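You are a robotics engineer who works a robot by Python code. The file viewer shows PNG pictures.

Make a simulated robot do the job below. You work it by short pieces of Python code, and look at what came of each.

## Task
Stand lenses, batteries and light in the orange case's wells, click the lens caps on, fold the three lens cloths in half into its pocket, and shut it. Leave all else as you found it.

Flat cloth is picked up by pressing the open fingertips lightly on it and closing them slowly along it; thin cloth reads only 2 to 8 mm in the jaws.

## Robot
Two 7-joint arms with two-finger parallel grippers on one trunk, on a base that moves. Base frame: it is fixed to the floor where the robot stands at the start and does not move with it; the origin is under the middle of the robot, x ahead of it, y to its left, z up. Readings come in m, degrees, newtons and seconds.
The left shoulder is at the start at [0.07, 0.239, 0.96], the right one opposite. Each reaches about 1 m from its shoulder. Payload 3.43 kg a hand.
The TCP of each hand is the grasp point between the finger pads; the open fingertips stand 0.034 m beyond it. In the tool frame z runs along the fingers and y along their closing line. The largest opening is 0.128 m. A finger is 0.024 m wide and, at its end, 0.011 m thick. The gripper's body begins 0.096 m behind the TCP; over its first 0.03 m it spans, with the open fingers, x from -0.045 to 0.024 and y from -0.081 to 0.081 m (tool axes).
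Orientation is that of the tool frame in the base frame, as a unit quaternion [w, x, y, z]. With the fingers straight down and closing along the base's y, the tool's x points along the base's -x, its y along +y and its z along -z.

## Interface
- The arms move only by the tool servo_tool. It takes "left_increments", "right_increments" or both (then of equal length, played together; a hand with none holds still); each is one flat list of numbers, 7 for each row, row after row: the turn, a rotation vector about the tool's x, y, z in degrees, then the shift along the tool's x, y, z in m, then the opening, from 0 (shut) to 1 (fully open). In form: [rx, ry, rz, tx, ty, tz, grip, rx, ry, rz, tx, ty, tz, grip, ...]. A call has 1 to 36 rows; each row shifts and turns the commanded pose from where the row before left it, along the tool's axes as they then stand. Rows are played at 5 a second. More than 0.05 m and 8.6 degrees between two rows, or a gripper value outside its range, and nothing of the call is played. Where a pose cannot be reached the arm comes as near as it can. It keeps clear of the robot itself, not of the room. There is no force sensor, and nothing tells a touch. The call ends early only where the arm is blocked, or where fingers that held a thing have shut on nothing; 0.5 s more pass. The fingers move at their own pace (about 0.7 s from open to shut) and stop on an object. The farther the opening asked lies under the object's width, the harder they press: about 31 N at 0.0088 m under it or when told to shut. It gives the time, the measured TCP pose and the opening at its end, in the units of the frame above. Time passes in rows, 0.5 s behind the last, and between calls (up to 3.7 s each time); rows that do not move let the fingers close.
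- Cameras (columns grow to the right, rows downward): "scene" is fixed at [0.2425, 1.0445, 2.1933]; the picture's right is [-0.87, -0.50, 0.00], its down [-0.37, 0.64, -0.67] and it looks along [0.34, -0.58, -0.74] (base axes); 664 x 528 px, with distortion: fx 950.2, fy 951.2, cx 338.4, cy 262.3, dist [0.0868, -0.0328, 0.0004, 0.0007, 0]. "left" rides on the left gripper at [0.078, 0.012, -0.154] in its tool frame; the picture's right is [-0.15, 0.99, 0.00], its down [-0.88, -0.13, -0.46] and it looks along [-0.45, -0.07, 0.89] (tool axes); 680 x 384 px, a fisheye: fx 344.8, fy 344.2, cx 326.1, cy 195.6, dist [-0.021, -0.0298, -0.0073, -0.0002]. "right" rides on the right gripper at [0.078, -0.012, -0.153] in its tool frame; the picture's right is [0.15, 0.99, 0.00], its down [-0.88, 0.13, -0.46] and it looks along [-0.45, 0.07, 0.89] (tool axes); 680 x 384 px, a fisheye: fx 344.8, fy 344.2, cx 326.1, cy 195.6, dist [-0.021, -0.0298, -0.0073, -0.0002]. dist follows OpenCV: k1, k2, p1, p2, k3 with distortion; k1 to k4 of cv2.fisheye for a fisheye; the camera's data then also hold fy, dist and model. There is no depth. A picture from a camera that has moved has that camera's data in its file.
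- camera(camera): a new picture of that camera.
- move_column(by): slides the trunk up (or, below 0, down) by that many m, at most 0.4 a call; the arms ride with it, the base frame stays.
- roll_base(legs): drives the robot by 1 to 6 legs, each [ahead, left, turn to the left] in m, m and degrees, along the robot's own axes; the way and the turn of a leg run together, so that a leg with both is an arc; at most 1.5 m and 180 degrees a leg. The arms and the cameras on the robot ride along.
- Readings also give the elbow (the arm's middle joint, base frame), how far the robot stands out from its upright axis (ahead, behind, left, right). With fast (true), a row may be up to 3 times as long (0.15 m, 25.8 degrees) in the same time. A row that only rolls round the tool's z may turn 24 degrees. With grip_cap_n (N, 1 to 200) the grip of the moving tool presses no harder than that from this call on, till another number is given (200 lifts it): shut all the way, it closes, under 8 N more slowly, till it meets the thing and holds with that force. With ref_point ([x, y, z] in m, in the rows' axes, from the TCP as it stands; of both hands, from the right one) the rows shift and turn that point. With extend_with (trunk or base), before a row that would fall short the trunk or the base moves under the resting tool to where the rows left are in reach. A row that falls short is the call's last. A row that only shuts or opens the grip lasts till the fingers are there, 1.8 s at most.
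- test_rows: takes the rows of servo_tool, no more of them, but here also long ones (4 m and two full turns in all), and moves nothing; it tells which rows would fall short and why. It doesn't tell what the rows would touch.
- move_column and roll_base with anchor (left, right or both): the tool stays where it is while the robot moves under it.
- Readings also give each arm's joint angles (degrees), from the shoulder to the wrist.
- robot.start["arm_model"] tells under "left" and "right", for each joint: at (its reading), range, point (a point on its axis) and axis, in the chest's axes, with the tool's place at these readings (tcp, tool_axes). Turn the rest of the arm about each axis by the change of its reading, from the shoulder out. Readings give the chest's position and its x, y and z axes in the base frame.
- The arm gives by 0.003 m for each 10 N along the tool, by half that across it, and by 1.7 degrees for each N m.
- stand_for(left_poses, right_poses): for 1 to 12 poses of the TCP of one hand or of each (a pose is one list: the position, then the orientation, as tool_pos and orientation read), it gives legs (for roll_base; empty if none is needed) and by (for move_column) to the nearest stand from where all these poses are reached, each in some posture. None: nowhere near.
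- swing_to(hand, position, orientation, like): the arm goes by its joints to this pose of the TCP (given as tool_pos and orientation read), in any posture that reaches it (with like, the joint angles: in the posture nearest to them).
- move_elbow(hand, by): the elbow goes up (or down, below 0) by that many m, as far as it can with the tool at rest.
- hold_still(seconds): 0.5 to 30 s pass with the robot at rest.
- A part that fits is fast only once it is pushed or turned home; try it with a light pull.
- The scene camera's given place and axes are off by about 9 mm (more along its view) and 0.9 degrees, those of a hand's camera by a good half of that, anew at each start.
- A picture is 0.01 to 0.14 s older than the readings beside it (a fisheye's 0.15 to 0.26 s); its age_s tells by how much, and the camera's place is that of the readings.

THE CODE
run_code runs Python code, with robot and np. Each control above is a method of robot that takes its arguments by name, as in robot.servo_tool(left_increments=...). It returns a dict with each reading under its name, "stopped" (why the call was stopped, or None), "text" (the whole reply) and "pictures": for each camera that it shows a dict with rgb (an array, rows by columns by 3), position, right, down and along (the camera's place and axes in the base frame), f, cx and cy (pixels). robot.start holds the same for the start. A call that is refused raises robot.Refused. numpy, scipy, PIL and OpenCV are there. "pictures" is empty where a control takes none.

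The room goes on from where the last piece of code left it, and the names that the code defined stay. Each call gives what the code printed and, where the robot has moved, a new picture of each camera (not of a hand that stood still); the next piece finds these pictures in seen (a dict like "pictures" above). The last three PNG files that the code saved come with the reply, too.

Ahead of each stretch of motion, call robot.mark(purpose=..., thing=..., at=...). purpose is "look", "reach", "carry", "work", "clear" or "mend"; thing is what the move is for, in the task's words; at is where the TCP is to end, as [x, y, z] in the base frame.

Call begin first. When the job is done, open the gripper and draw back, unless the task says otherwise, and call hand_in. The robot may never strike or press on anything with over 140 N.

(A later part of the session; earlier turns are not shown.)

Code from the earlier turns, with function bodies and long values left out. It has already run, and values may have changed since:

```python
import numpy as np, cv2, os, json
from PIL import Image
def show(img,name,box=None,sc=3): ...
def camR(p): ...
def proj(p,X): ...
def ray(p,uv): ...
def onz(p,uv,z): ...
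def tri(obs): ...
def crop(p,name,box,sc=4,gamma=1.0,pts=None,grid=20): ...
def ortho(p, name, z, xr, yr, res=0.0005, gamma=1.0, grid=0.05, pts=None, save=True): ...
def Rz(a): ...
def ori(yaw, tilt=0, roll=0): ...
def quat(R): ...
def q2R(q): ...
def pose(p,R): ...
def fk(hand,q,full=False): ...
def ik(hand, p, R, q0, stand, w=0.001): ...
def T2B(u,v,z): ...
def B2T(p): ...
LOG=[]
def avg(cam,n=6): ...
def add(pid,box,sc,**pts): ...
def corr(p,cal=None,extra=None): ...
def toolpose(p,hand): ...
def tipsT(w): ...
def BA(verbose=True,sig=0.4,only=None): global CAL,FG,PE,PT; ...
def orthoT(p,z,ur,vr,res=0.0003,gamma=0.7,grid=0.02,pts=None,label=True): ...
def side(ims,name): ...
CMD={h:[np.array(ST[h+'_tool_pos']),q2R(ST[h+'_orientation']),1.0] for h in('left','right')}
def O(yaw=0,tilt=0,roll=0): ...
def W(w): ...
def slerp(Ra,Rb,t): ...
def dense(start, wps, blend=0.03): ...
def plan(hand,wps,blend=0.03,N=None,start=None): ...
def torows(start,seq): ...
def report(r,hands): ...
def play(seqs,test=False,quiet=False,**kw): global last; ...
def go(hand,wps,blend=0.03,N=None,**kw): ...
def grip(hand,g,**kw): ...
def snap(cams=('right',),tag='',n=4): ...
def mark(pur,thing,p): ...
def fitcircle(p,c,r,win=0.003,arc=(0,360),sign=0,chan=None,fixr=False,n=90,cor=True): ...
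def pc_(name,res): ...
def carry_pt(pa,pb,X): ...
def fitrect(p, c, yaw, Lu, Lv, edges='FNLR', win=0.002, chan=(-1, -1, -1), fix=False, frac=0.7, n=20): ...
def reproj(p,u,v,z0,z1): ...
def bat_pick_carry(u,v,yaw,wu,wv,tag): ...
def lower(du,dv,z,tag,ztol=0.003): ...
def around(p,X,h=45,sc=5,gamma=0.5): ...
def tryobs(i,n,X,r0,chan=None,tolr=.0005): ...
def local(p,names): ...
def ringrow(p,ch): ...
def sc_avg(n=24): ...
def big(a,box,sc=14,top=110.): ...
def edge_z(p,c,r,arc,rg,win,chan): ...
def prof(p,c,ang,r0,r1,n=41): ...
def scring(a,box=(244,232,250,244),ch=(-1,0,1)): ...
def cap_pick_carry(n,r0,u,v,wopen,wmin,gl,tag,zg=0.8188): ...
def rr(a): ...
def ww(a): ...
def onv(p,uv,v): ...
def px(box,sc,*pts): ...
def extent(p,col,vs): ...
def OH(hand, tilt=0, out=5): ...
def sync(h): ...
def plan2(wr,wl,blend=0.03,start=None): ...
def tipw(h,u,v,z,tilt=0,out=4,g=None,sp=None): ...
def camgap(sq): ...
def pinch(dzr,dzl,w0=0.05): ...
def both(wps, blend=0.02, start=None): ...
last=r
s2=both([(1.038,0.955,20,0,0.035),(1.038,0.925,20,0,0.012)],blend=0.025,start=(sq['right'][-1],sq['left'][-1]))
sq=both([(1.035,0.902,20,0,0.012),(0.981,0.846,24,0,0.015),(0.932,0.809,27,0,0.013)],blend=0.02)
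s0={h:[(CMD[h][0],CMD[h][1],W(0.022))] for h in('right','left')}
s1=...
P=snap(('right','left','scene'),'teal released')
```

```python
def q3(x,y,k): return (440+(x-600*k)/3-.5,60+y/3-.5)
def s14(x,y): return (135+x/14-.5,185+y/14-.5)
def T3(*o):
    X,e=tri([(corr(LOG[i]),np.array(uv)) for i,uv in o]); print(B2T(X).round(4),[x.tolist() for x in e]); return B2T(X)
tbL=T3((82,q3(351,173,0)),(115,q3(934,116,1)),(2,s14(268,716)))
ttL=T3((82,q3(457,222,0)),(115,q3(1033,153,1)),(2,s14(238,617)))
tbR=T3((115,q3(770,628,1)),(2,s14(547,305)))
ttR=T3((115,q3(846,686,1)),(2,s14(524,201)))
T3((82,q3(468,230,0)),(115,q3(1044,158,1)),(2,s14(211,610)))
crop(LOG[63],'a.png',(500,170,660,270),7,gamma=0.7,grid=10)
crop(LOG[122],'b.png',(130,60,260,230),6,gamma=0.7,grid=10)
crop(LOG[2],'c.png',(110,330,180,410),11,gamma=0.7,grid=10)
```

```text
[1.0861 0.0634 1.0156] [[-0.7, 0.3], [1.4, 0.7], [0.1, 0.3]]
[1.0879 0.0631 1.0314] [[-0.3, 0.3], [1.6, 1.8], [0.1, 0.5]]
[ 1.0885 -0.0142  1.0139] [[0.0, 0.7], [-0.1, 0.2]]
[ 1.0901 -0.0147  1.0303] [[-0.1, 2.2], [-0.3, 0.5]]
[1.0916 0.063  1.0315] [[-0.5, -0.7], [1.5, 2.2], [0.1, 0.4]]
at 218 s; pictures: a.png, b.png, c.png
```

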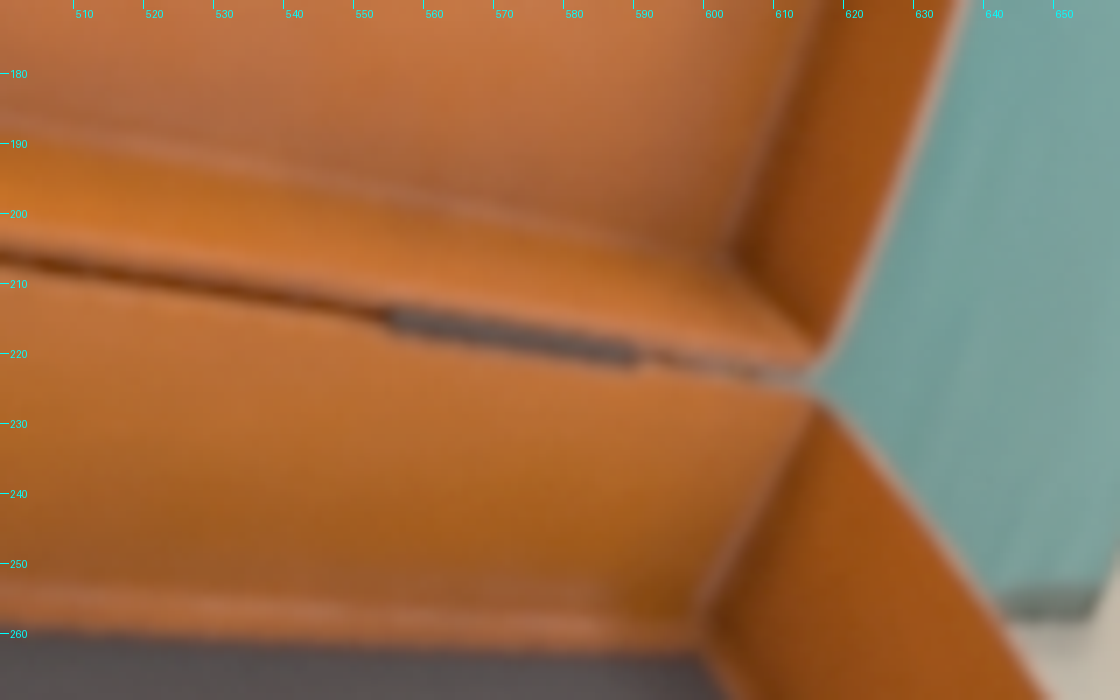

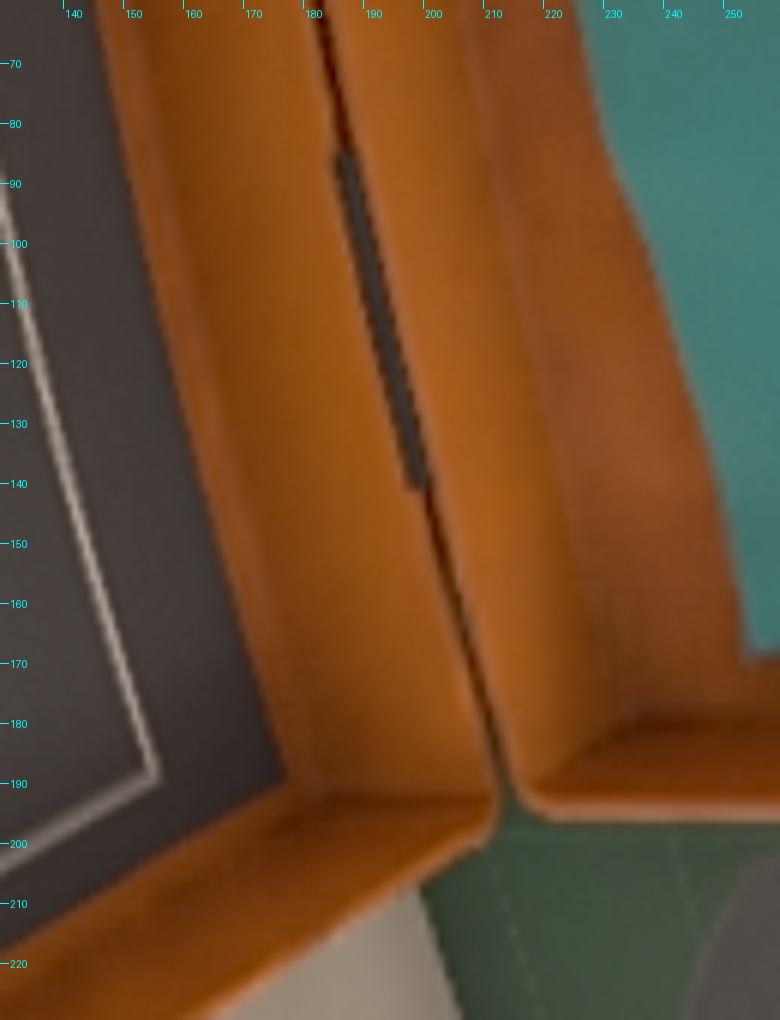

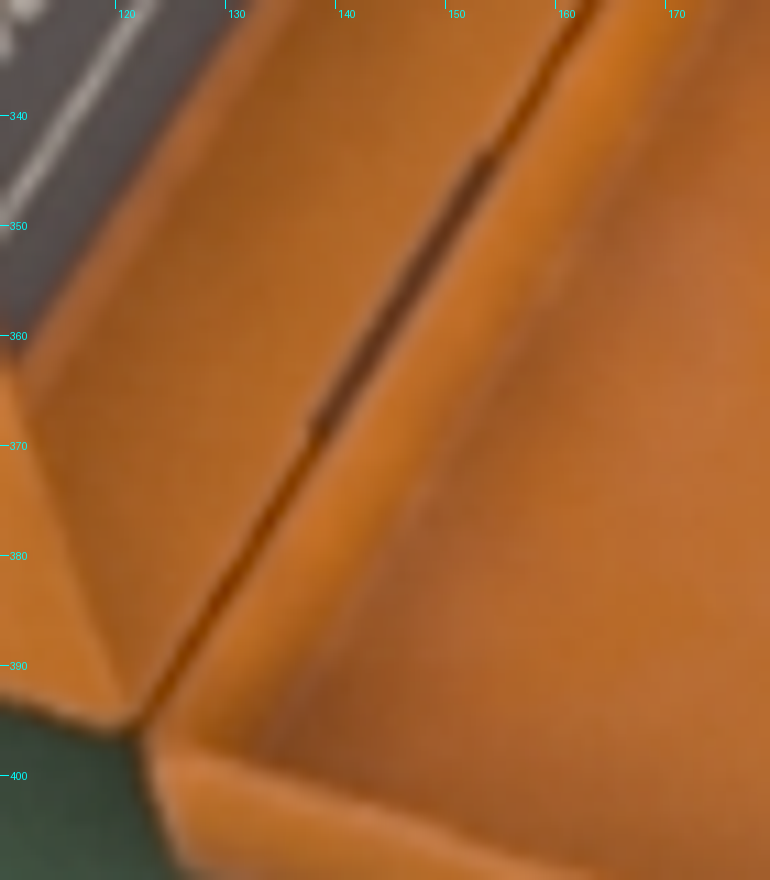

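```python
h1=T3((63,px((500,170),7,(388,320))[0]),(122,px((130,60),6,(343,150))[0]),(2,px((110,330),11,(487,152))[0]))
h2=T3((63,px((500,170),7,(638,357))[0]),(122,px((130,60),6,(419,490))[0]),(2,px((110,330),11,(318,432))[0]))
h3=T3((9,px((200,0),4,(560,902))[0]),(5,px((190,200),5,(108,262))[0]),(48,px((220,50),6,(800,868))[0]))
st=(0.1946,0.3296,9.7,1.2); q=np.array(last['right_joint angles'])
Hn=np.array([1.0765,0.024,0.811])
for th,tl in((0,25),(20,35),(45,45),(70,50),(92,50),(92,60)):
    a=np.radians(th); d=np.array([0.0125,0,0.212]); Rr_=np.array([[np.cos(a),0,-np.sin(a)],[0,1,0],[np.sin(a),0,np.cos(a)]]); t=Hn+Rr_@d
    R=OH('right',tl,0); p_=T2B(*t)-0.03*R[:,2]
    q,e,an=ik('right',p_,R,q,st); print(th,tl,t.round(3),q.round(0),round(e,4),round(an,1))
```

```text
[1.0732 0.143  0.8153] [[0.0, 1.0], [0.2, -0.2], [0.3, 0.2]]
[1.0721 0.2027 0.8158] [[0.3, 1.0], [0.7, -0.7], [0.0, 0.1]]
[ 1.1047 -0.143   0.7603] [[9.2, -3.9], [-0.8, -1.0], [-7.0, 0.8]]
0 25 [1.089 0.024 1.023] [ 105.   32. -110.   71.  -90.   64.  -50.] 0.0 0.0
20 35 [1.016 0.024 1.014] [ 106.   44. -110.  100. -111.   61.  -26.] 0.0 0.0
45 45 [0.935 0.024 0.97 ] [  99.   53. -109.  122. -138.   66.   -6.] 0.0 0.0
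70 50 [0.882 0.024 0.895] [  86.   56. -111.  131. -161.   71.    6.] 0.0 0.0
92 50 [0.864 0.024 0.816] [  34.   52.  -54.  127. -161.   74.  -27.] 0.0059 5.4
92 60 [0.864 0.024 0.816] [   4.  -20.   28.  126. -161.   70. -128.] 0.0064 5.7
at 218 s; pictures: none, as the robot has not moved
```

```python
mark('clear','teal lens cloth',T2B(0.70,0.53,1.0))
r=go('left',[(T2B(0.70,0.53,1.0),OH('left',0,0),1.0)])
P=snap(('right','left','scene'),'left parked',n=8)
crop(P['scene'],'a.png',(130,270,300,450),6,gamma=0.7)
crop(LOG[122],'b.png',(210,0,410,200),5,gamma=0.6)
crop(P['right'],'c.png',(260,0,460,170),5,gamma=0.6)
```

```text
left T [0.7003 0.5317 1.    ] err mm [0.3 1.7 0. ] deg [-0.19 -0.31 -0.09] w 0.128 q [123.4, 47.5, -125.5, 132.1, -79.7, 68.4, -14.4]
clock 221.1 stopped None
pic 124 right
pic 125 left
pic 126 scene
at 221 s; pictures: scene, left, a.png, b.png, c.png
```

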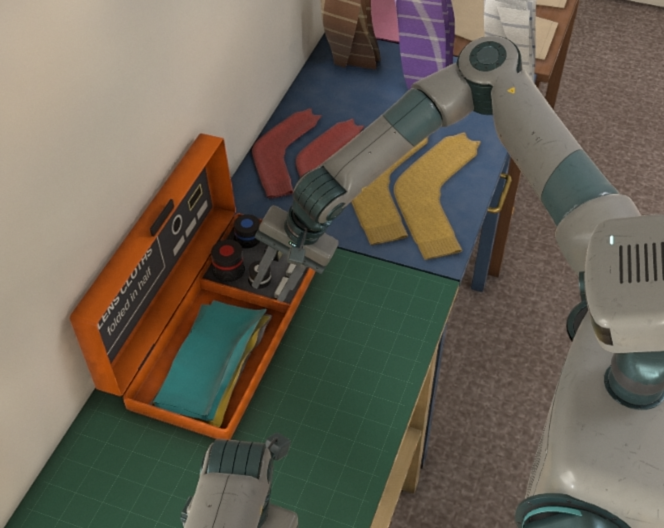

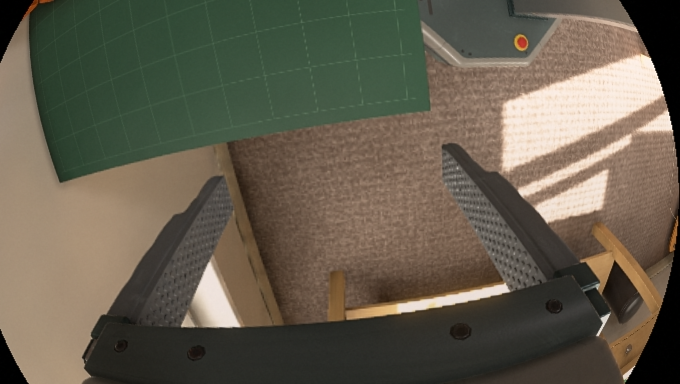

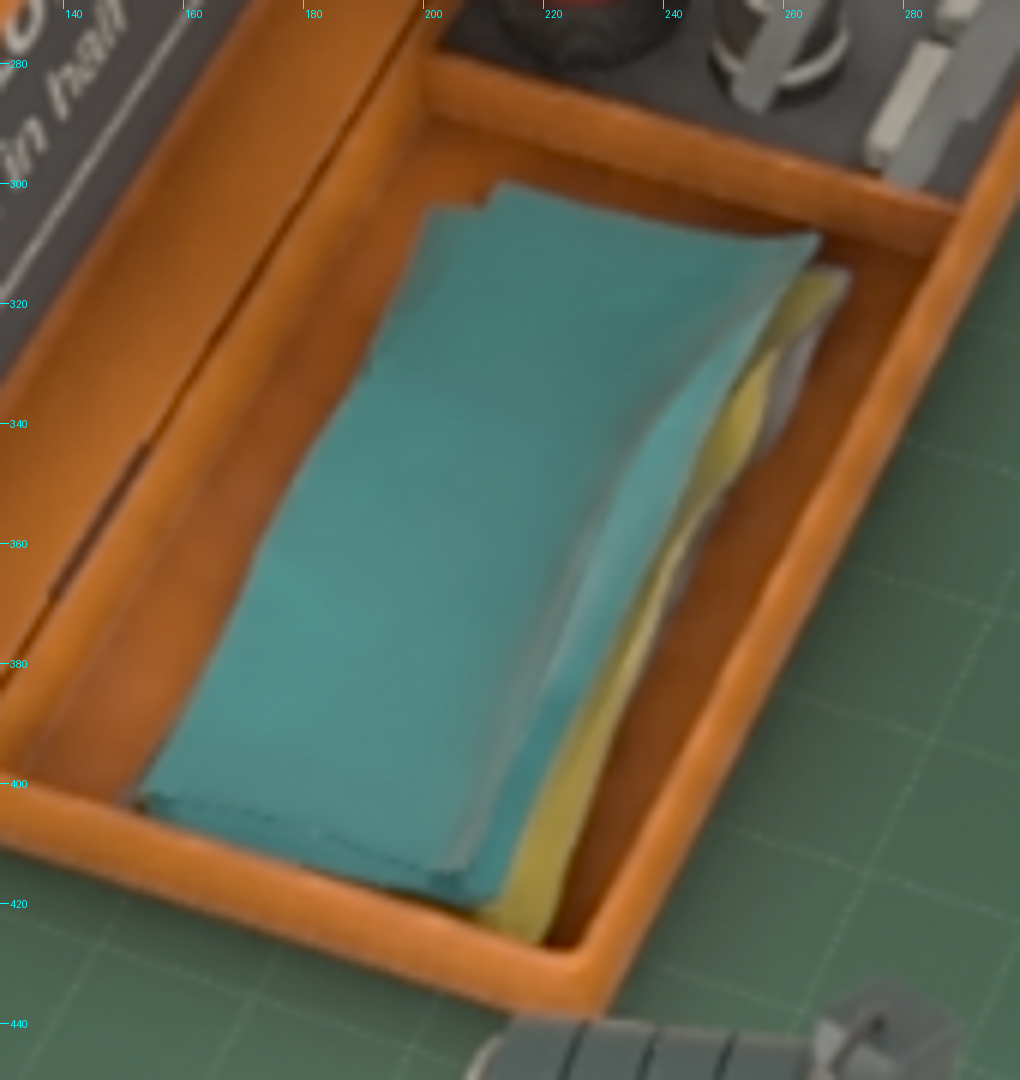

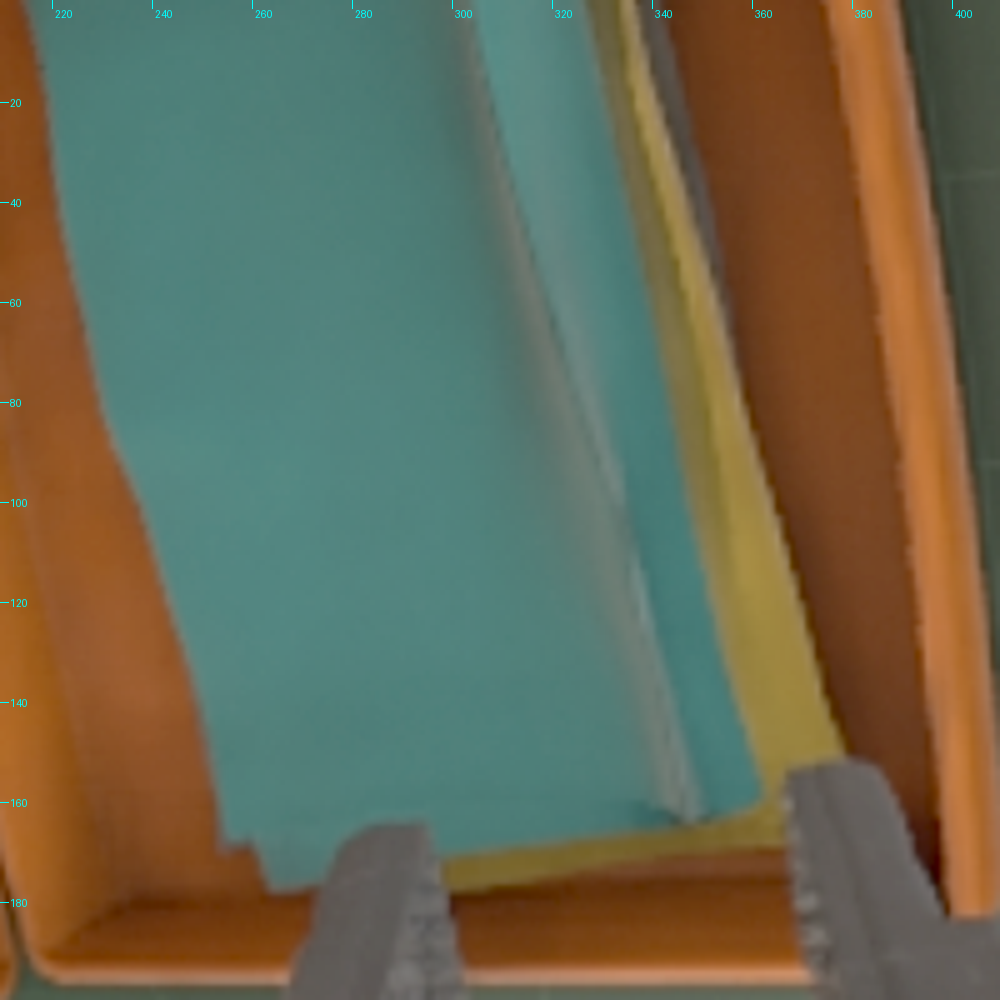

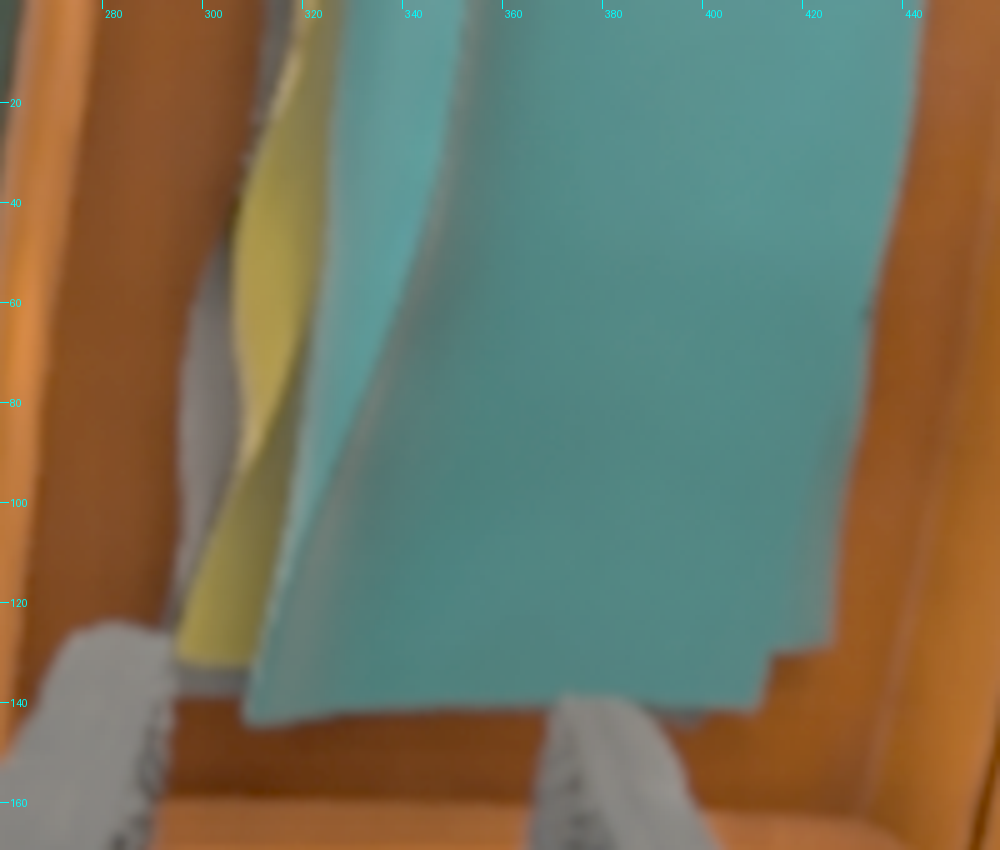

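```python
sc=lambda x,y:px((130,270),6,(x,y))[0]; lf=lambda x,y:px((210,0),5,(x,y))[0]; rt=lambda x,y:px((260,0),5,(x,y))[0]
print('ridge L'); T3((126,sc(462,872)),(122,lf(697,822)))
print('base L'); T3((126,sc(497,902)),(122,lf(765,800)))
print('ridge R'); T3((126,sc(822,232)),(124,rt(243,724)))
print('yellow R'); T3((126,sc(840,270)),(124,rt(175,664)))
print('grey R'); T3((126,sc(853,268)),(124,rt(165,695)))
print('top corner R'); T3((126,sc(502,181)),(124,rt(760,710)))
print('bot corner R'); T3((126,sc(428,207)),(124,rt(833,648)))
# ridge in the middle: intersect the two curves
cs=np.array([sc(*a) for a in((700,365),(650,428),(612,490),(585,575),(558,650),(525,725))]); cs=np.array([np.interp(np.linspace(0,5,200),range(6),cs[:,k]) for k in(0,1)]).T
for i,uv in((122,lf(478,30)),(122,lf(520,240)),(124,rt(452,100)),(124,rt(410,270))):
    best=min(((np.abs(np.array(tri([(corr(LOG[i]),np.array(uv)),(corr(LOG[126]),c_)])[1])).sum(),k) for k,c_ in enumerate(cs)))
    T3((i,uv),(126,cs[best[1]]))
```

```text
ridge L
[0.9225 0.2388 0.8023] [[0.2, 0.1], [-0.3, 0.0]]
base L
[0.9128 0.2385 0.7918] [[0.0, 0.0], [-0.0, 0.0]]
ridge R
[ 0.918  -0.0088  0.8108] [[-0.1, -0.0], [-0.1, -0.0]]
yellow R
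[ 0.9081 -0.001   0.8048] [[0.3, 0.1], [0.7, 0.0]]
grey R
[ 0.908  -0.008   0.7983] [[-0.2, -0.1], [-0.6, -0.0]]
top corner R
[ 1.0284 -0.0042  0.7935] [[-0.1, -0.2], [-0.3, -0.2]]
bot corner R
[1.0493 0.0083 0.7855] [[-0.1, -0.1], [-0.2, -0.2]]
[0.9448 0.0956 0.7882] [[0.0, -0.0], [-0.0, -0.0]]
[0.9269 0.1368 0.8269] [[-0.1, 0.0], [0.0, 0.0]]
[0.9231 0.0904 0.8408] [[-0.0, -0.0], [-0.0, -0.0]]
[0.9334 0.0661 0.8117] [[-0.0, -0.0], [-0.0, -0.0]]
at 221 s; pictures: none, as the robot has not moved
```

```python
CY=0.65
Hn=np.array([1.0745,0.024,0.8155]); RAD=0.2121; A0=-4.3; DP=0.0368-0.004
def lidpose(ang,tilt,g,back=0.0):
    # ang: degrees from the vertical toward the robot
    a=np.radians(ang); piv=Hn+Rz(CY)@np.array([-RAD*np.sin(a),0,RAD*np.cos(a)])
    R=O(CY,tilt); return (T2B(*piv)-(DP+back)*R[:,2],R,g)
def tiltof(ang): return np.interp(ang,[A0,20,89],[22,28,54])
hov=lidpose(A0,22,W(0.104),0.03)
wp=[(T2B(0.93,0.02,1.06),O(-35,22),W(0.08)),hov+(0.025,)]
sqa=plan('right',wp,blend=0.04); print(len(sqa))
play({'right':sqa},test=True)
arc=[lidpose(a,tiltof(a),0.0) for a in np.linspace(A0,89,10)]
play({'right':sqa[2::3]+[sqa[-1]]+arc},test=True)
q=np.array(last['right_joint angles'])
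for p_,R_,g in sqa[::3]+arc:
    q,e,an=ik('right',p_,R_,q,st); print(B2T(p_).round(3),q.round(0),round(e,4),round(an,1))
```

```text
15
every row is in reach
right hand would fall short: row 15, 16 (row 15: joint 5 at its end (1 is at the shoulder); short by 0.008 m and 1.0 degrees; another posture of the arm reaches the last pose; with extend_with the robot looks for a place from which the rows are in reach)
[0.89  0.008 0.934] [ 105.   50. -119.  110. -103.   58.  -29.] 0.0 0.0
[0.906 0.013 0.983] [ 111.   45. -119.  106.  -96.   66.  -51.] 0.0 0.0
[0.922 0.017 1.032] [ 115.   40. -119.  102.  -93.   73.  -73.] 0.0 0.0
[0.963 0.021 1.066] [ 116.   36. -118.   94.  -92.   74.  -97.] 0.0 0.0
[1.036 0.023 1.08 ] [ 111.   33. -113.   78.  -87.   69. -129.] 0.0 0.0
[1.078 0.024 1.057] [ 106.   30. -111.   67.  -85.   66. -144.] 0.0 0.0
[1.038 0.024 1.056] [ 109.   36. -112.   81.  -90.   64. -135.] 0.0 0.0
[1.    0.023 1.048] [ 110.   41. -114.   93.  -97.   62. -126.] 0.0 0.0
[0.962 0.023 1.033] [ 110.   45. -114.  104. -106.   62. -116.] 0.0 0.0
[0.928 0.022 1.012] [ 109.   49. -115.  114. -117.   62. -107.] 0.0 0.0
[0.898 0.022 0.984] [ 105.   52. -115.  122. -129.   63.  -98.] 0.0 0.0
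[0.873 0.022 0.952] [ 100.   54. -116.  128. -141.   65.  -90.] 0.0 0.0
[0.854 0.021 0.917] [  93.   55. -117.  131. -155.   68.  -84.] 0.0 0.0
[0.841 0.021 0.878] [  40.   55.  -58.  131. -161.   77. -113.] 0.0026 2.3
[0.836 0.021 0.838] [   4.   24.   -6.  128. -161.   75. -163.] 0.0081 7.3
at 221 s; pictures: scene
```

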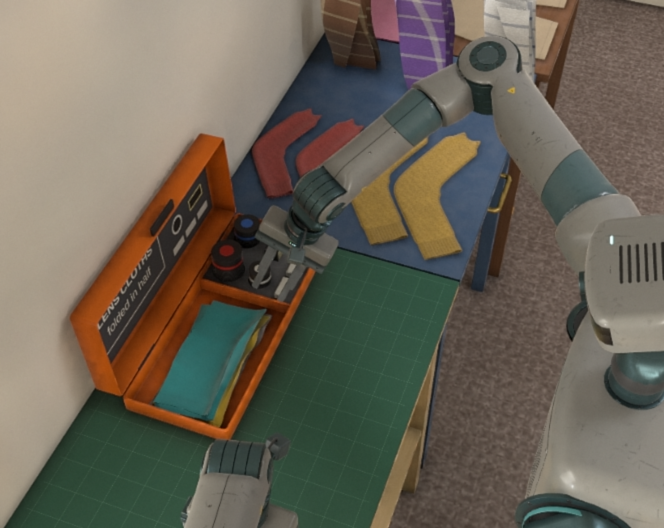

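```python
XO=0.005
def lidpose(ang,tilt,g,back=0.0):
    a=np.radians(ang); piv=Hn+Rz(CY)@np.array([-RAD*np.sin(a),0,RAD*np.cos(a)])
    R=O(CY,tilt); return (T2B(*piv)-(DP+back)*R[:,2]+XO*R[:,0],R,g)
def tiltof(ang): return np.interp(ang,[A0,20,60,89],[18,22,34,39])
hov=lidpose(A0,18,W(0.104),0.03)
wp=[(T2B(0.93,0.02,1.06),O(-35,20),W(0.08)),hov+(0.025,)]
sqa=plan('right',wp,blend=0.04)
arc=[lidpose(a,tiltof(a),0.0) for a in np.linspace(A0,91,12)]
play({'right':sqa[2::3]+[sqa[-1]]+arc},test=True)
q=np.array(last['right_joint angles'])
for p_,R_,g in sqa[::3]+arc:
    q,e,an=ik('right',p_,R_,q,st)
print(q.round(0),e)
```

```text
every row is in reach
[  86.   53. -119.  126. -155.   64.  -84.] 5.631885927189372e-09
at 221 s; pictures: scene
```

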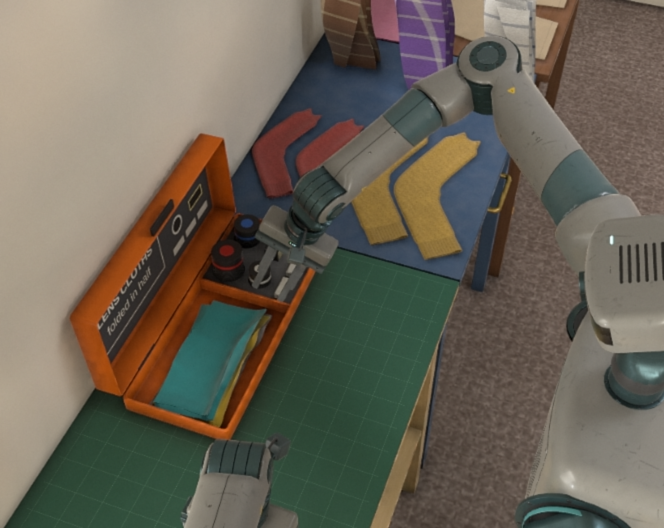

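```python
def tipcorners(p_,R_,g): return B2T(np.array([[x,sy*(g*0.064+t),0.037] for x in(-.012,.012) for sy in(-1,1) for t in(0,0.011)])@R_.T+p_)
for p_,R_,g in sqa:
    tc=tipcorners(p_,R_,g)
    if tc[:,0].max()>1.04: print(tc[:,0].max().round(3),tc[:,2].min().round(3)); assert tc[:,2].min()>1.036 or tc[:,0].max()<1.07
mark('reach','case lid',lidpose(A0,18,0)[0])
r=play({'right':sqa})
P=snap(('right','scene'),'hover tab');p=P['right']
tabp=[T2B(*x) for x in((1.0861,0.0634,1.0156),(1.0879,0.0631,1.0314),(1.0885,-0.0142,1.0139),(1.0901,-0.0147,1.0303),(1.0916,0.063,1.0315))]
crop(p,'a.png',(200,60,470,240),5,gamma=0.7,pts=proj(corr(p),tabp))
crop(P['scene'],'b.png',(110,190,340,450),4,gamma=0.7)
```

```text
1.048 1.036
1.066 1.041
1.083 1.045
1.09 1.046
right T [1.0658 0.0241 1.0845] err mm [-0.4  0.2 -0.7] deg [ 0.21 -0.03  0.22] w 0.103 q [109.5, 29.8, -111.2, 65.9, -79.9, 71.4, -146.5]
clock 225.0 stopped None
pic 127 right
pic 128 scene
at 225 s; pictures: scene, right, a.png, b.png
```

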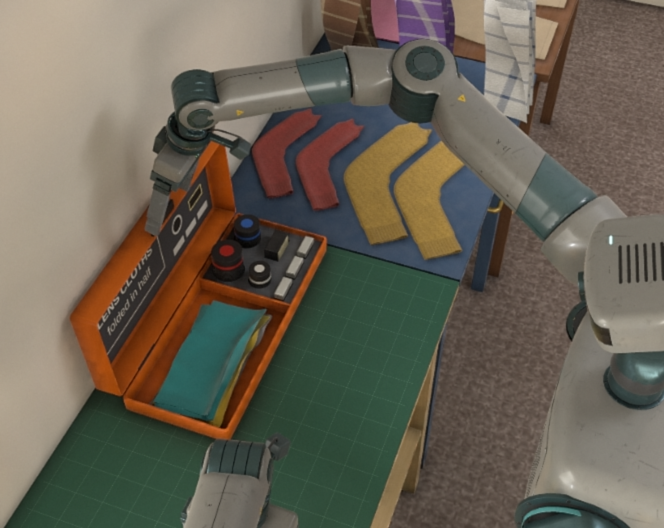

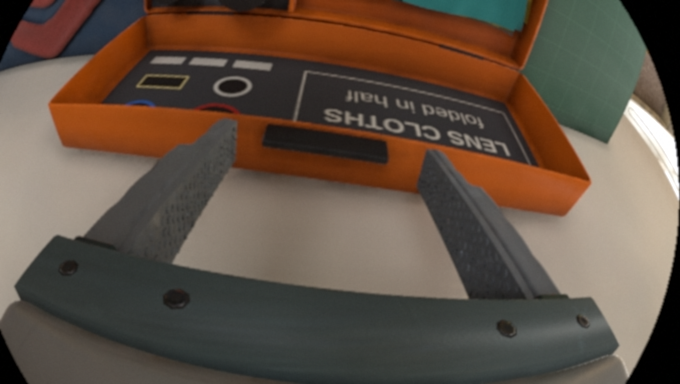

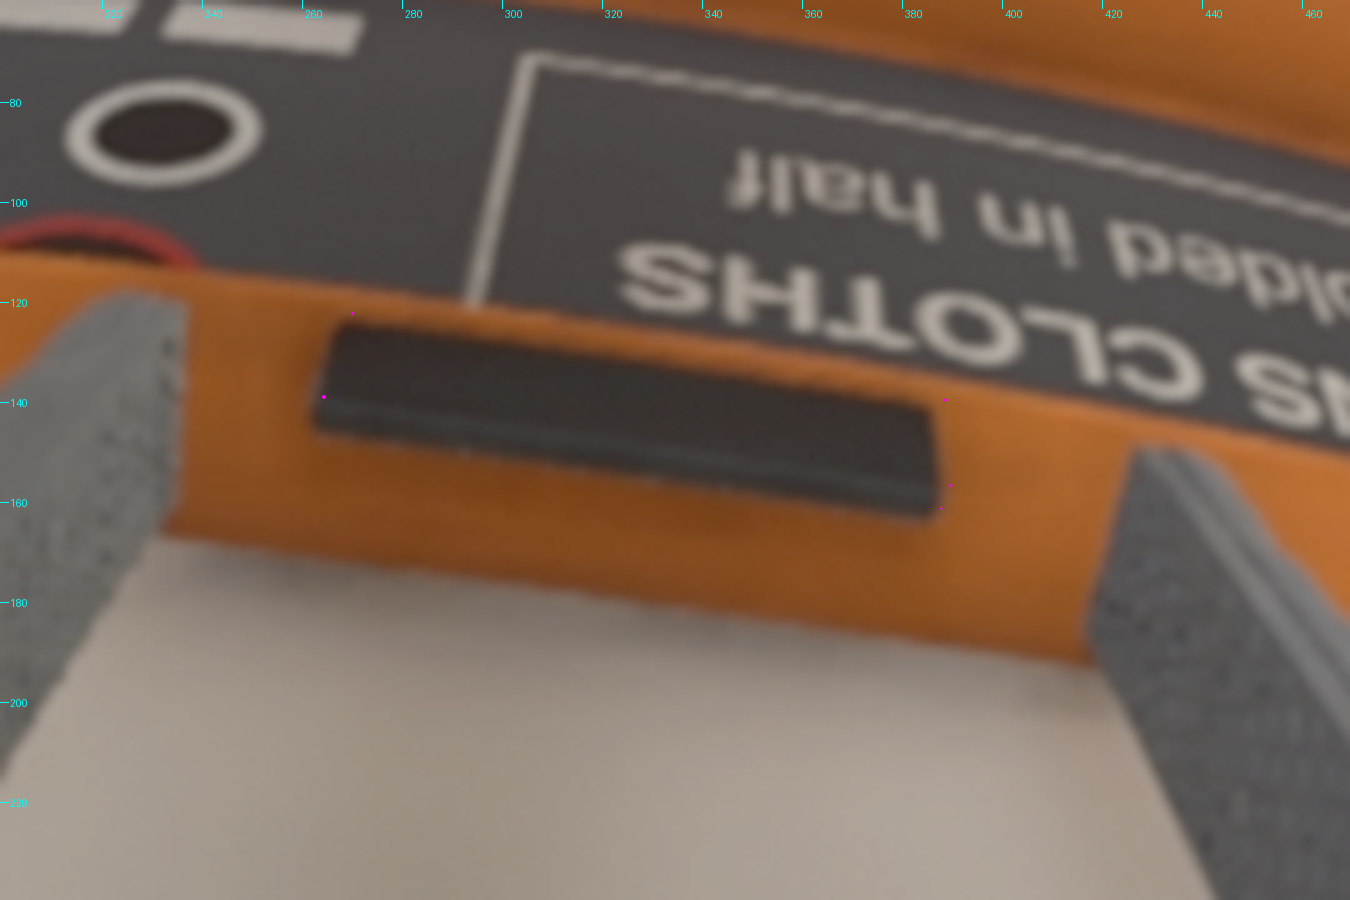

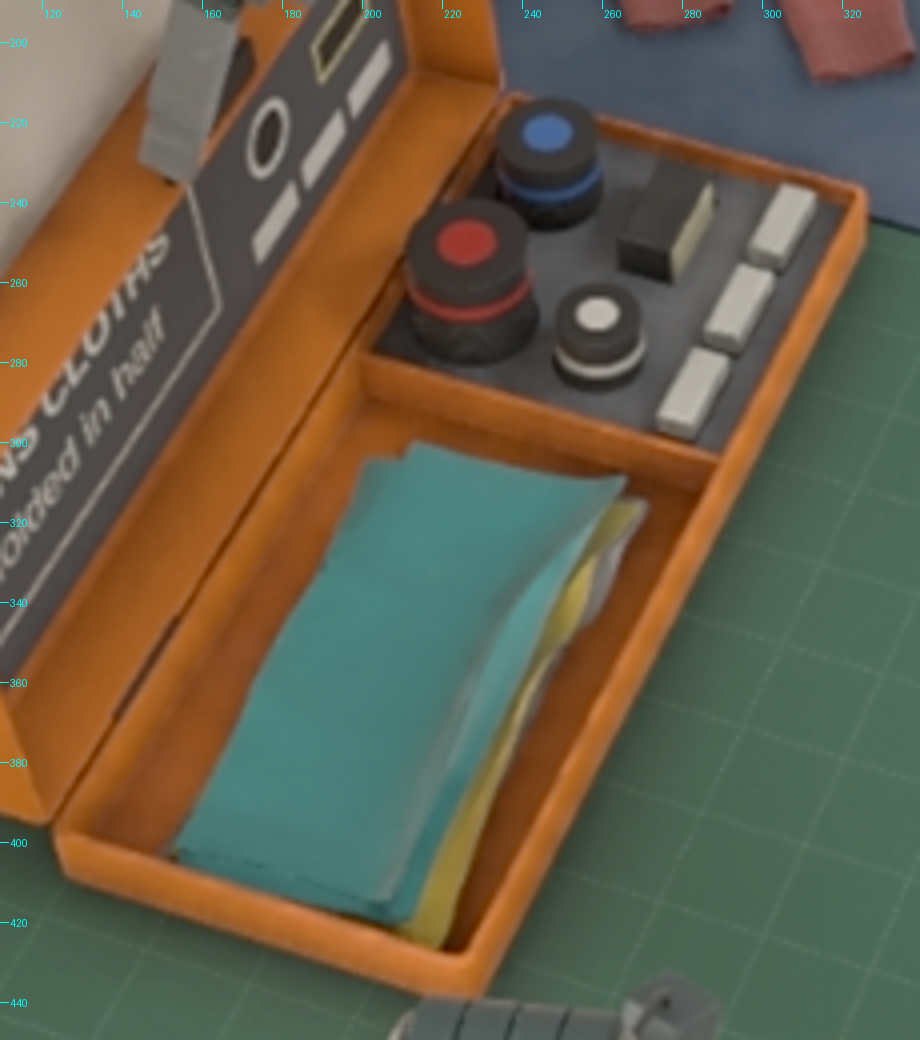

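```python
C1=sc_avg(10); print(scring(C1),scring(C1,(245,214,249,229)),rr(C1),ww(C1))
Hn=np.array([1.075,0.0232,0.8155])
g0=lidpose(A0,18,W(0.096))
sq=plan('right',[g0+(0.012,)]); sq+=[g0,(g0[0],g0[1],0.0)]
r=play({'right':sq},grip_cap_n=12)
p=snap(('right',),'tab gripped')['right']
crop(p,'a.png',(220,80,450,240),4,gamma=0.7)
assert 0.072<r['right_width']<0.084
mark('work','case lid',lidpose(88.6,39,0)[0])
N=20; tt=np.arange(1,N+1)/N; ss=0.5-0.5*np.cos(np.pi*tt); ss=0.5*ss+0.5*tt
angs=A0+(80-A0)*ss
r=play({'right':[lidpose(a,tiltof(a),0.0) for a in angs]})
P=snap(('right','scene'),'lid 80')
crop(P['right'],'b.png',(220,80,450,240),4,gamma=0.7)
```

```text
238.54 222.76 (np.float64(268.1), np.float64(249.99)) (np.float64(282.44), np.float64(267.95))
right T [1.0753 0.023  1.0564] err mm [-0.7 -0.2 -0.3] deg [ 0.22 -0.17  0.12] w 0.08 q [106.8, 29.2, -111.2, 64.2, -81.0, 69.4, -147.0]
clock 227.8 stopped None
pic 129 right
right T [0.8404 0.0208 0.8734] err mm [-1.9  0.2 -1.9] deg [-0.03 -0.15 -0.1 ] w 0.08 q [94.8, 53.0, -122.4, 128.2, -148.1, 63.6, -84.2]
clock 232.2 stopped None
pic 130 right
pic 131 scene
at 232 s; pictures: scene, right, a.png, b.png
```

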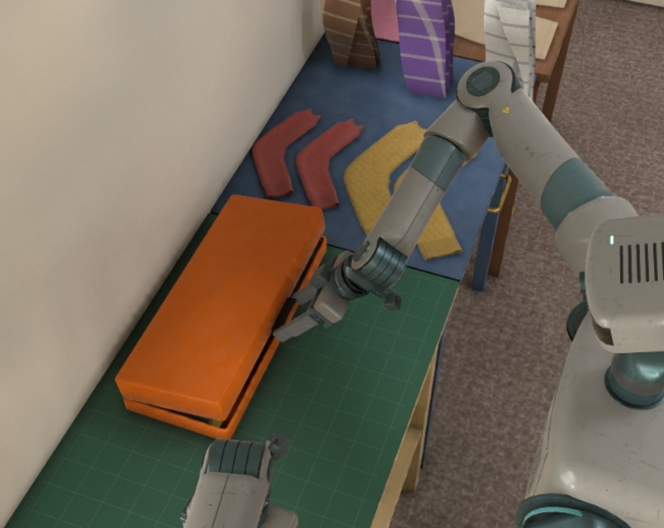

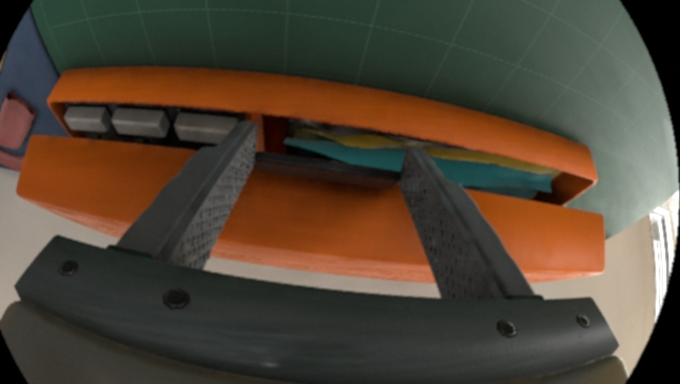

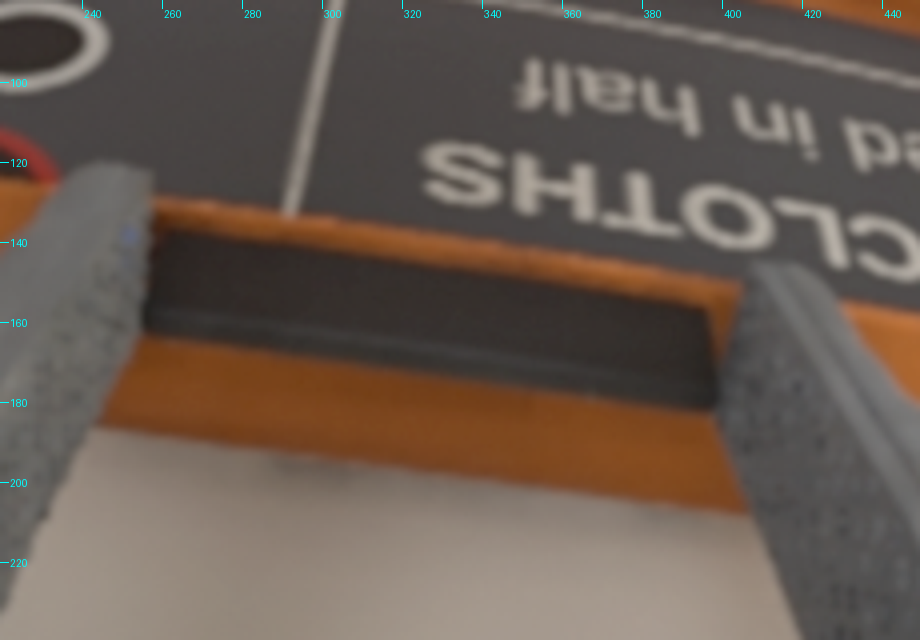

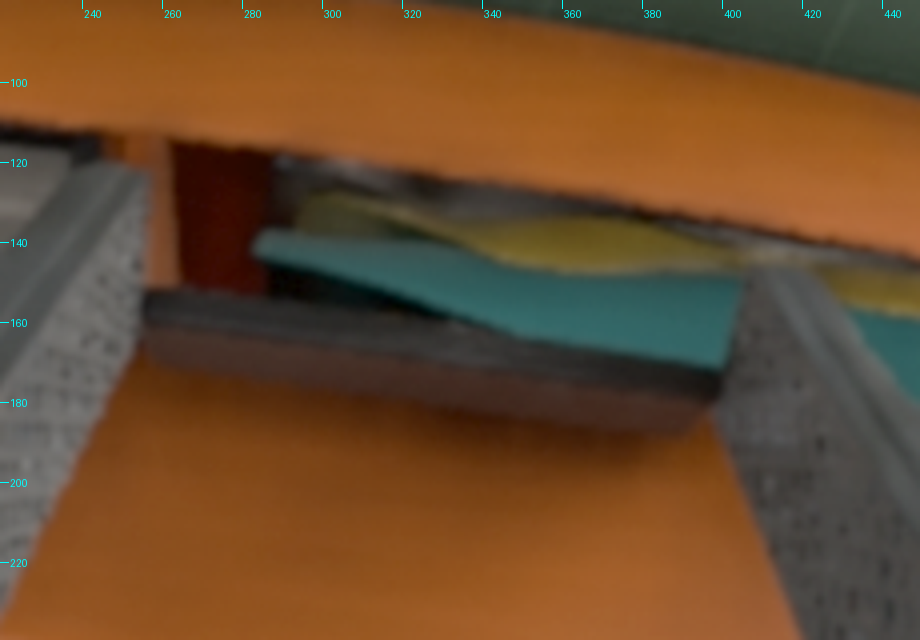

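```python
angs=[81,83,85,86.5,87.7,88.6,89.2,89.5]
r=play({'right':[lidpose(a,tiltof(a),0.0) for a in angs]})
P=snap(('right','scene'),'lid shut')
crop(P['right'],'a.png',(20,60,640,300),2,gamma=0.7)
crop(P['scene'],'b.png',(100,180,350,450),4,gamma=0.7)
```

```text
right T [0.8368 0.0207 0.8412] err mm [-1.6  0.2  1.5] deg [ 0.   -0.31  0.08] w 0.08 q [87.8, 53.2, -119.9, 127.0, -155.1, 64.3, -82.9]
clock 234.1 stopped None
pic 132 right
pic 133 scene
at 234 s; pictures: scene, right, a.png, b.png
```

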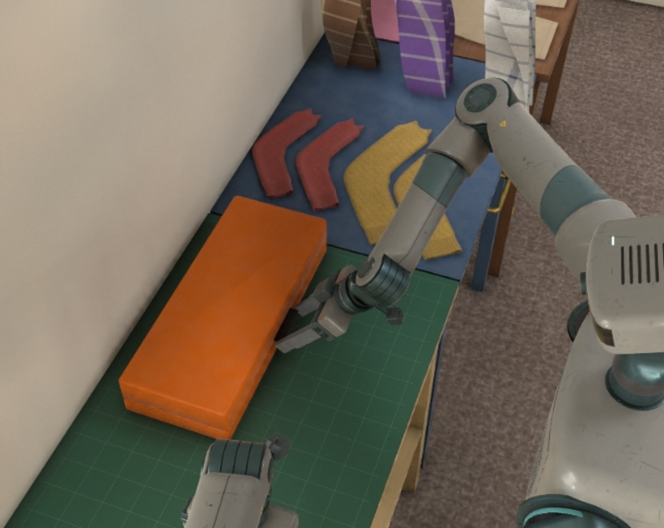

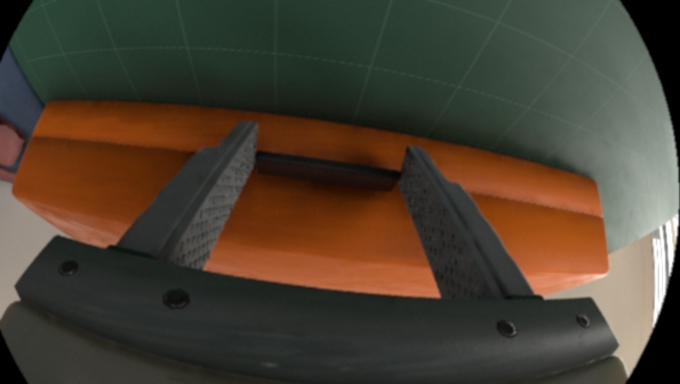

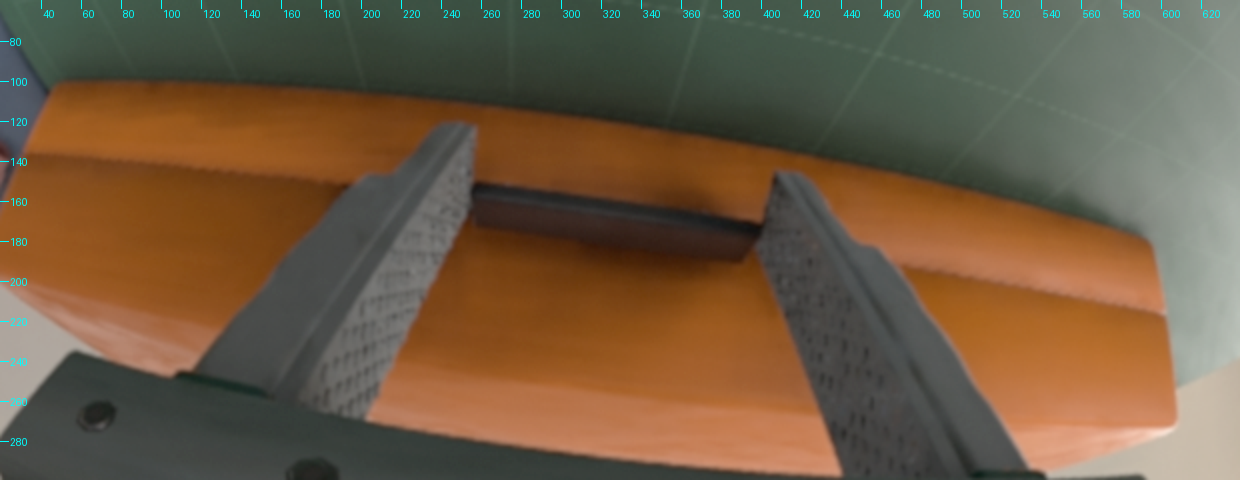

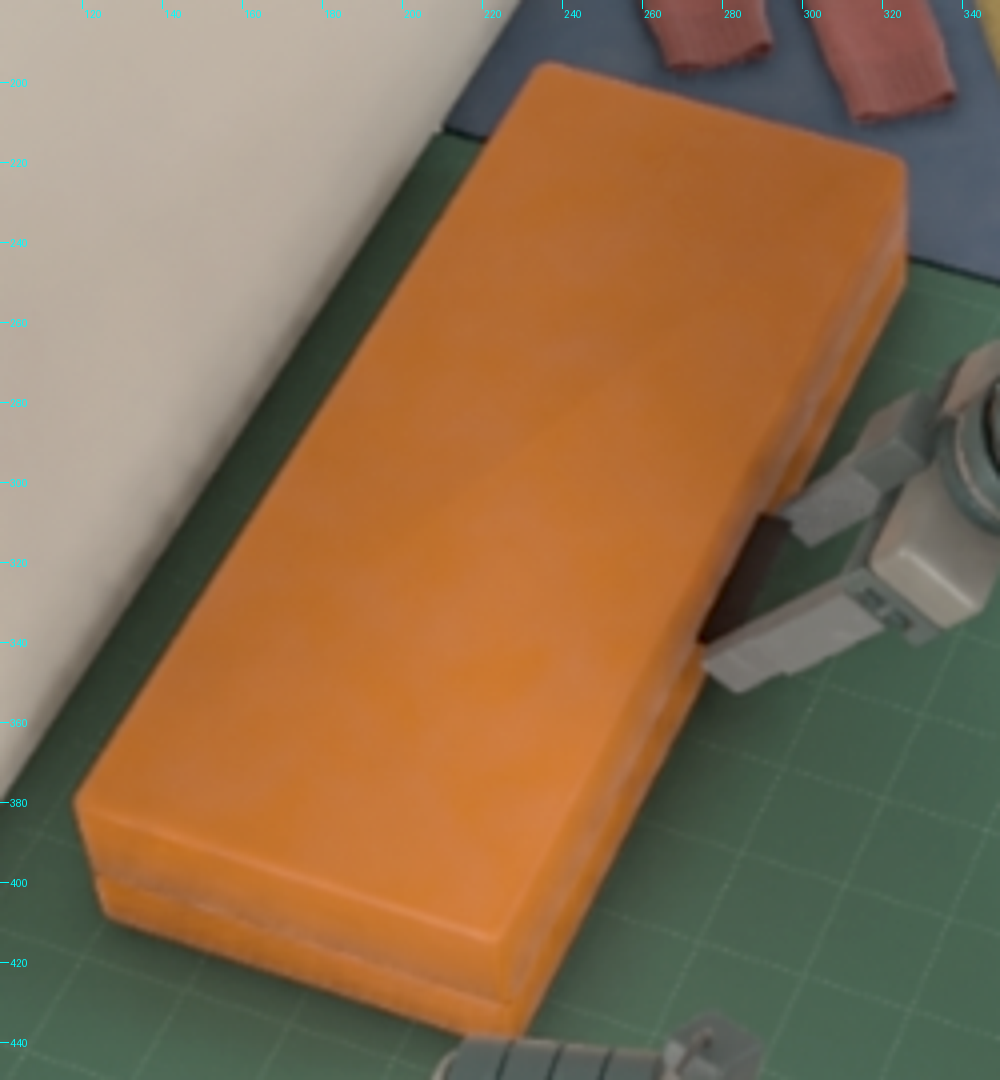

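```python
end=T2B(0.73,0.0,0.99)
mark('clear','case lid',end)
p0,R0_,_=CMD['right']
sq=[(p0,R0_,W(0.10))]
sq+=plan('right',[(p0-0.04*R0_[:,2],R0_,1.0,0.02),(end,O(0,20),1.0)],start=sq[-1],blend=0.02)
r=play({'right':sq},grip_cap_n=200)
P=snap(('right','scene'),'end',n=8)
crop(P['right'],'a.png',(60,60,640,320),2,gamma=0.7)
a=P['scene']['rgb'].astype(float); b=LOG[133]['rgb'].astype(float)
print('lid region change',np.abs(a-b)[370:438,115:235].mean())
side([Image.fromarray(LOG[2]['rgb']),Image.fromarray(P['scene']['rgb'])],'b.png')
crop(P['scene'],'c.png',(100,180,350,450),4,gamma=0.7)
```

```text
right T [ 0.7291 -0.0014  0.9887] err mm [-0.9 -1.4 -1.3] deg [ 0.39 -0.15  0.12] w 0.128 q [112.9, 62.9, -115.5, 140.5, -107.5, 74.1, -100.3]
clock 236.4 stopped None
pic 134 right
pic 135 scene
lid region change 0.8820669934640523
at 236 s; pictures: scene, right, a.png, b.png, c.png
```

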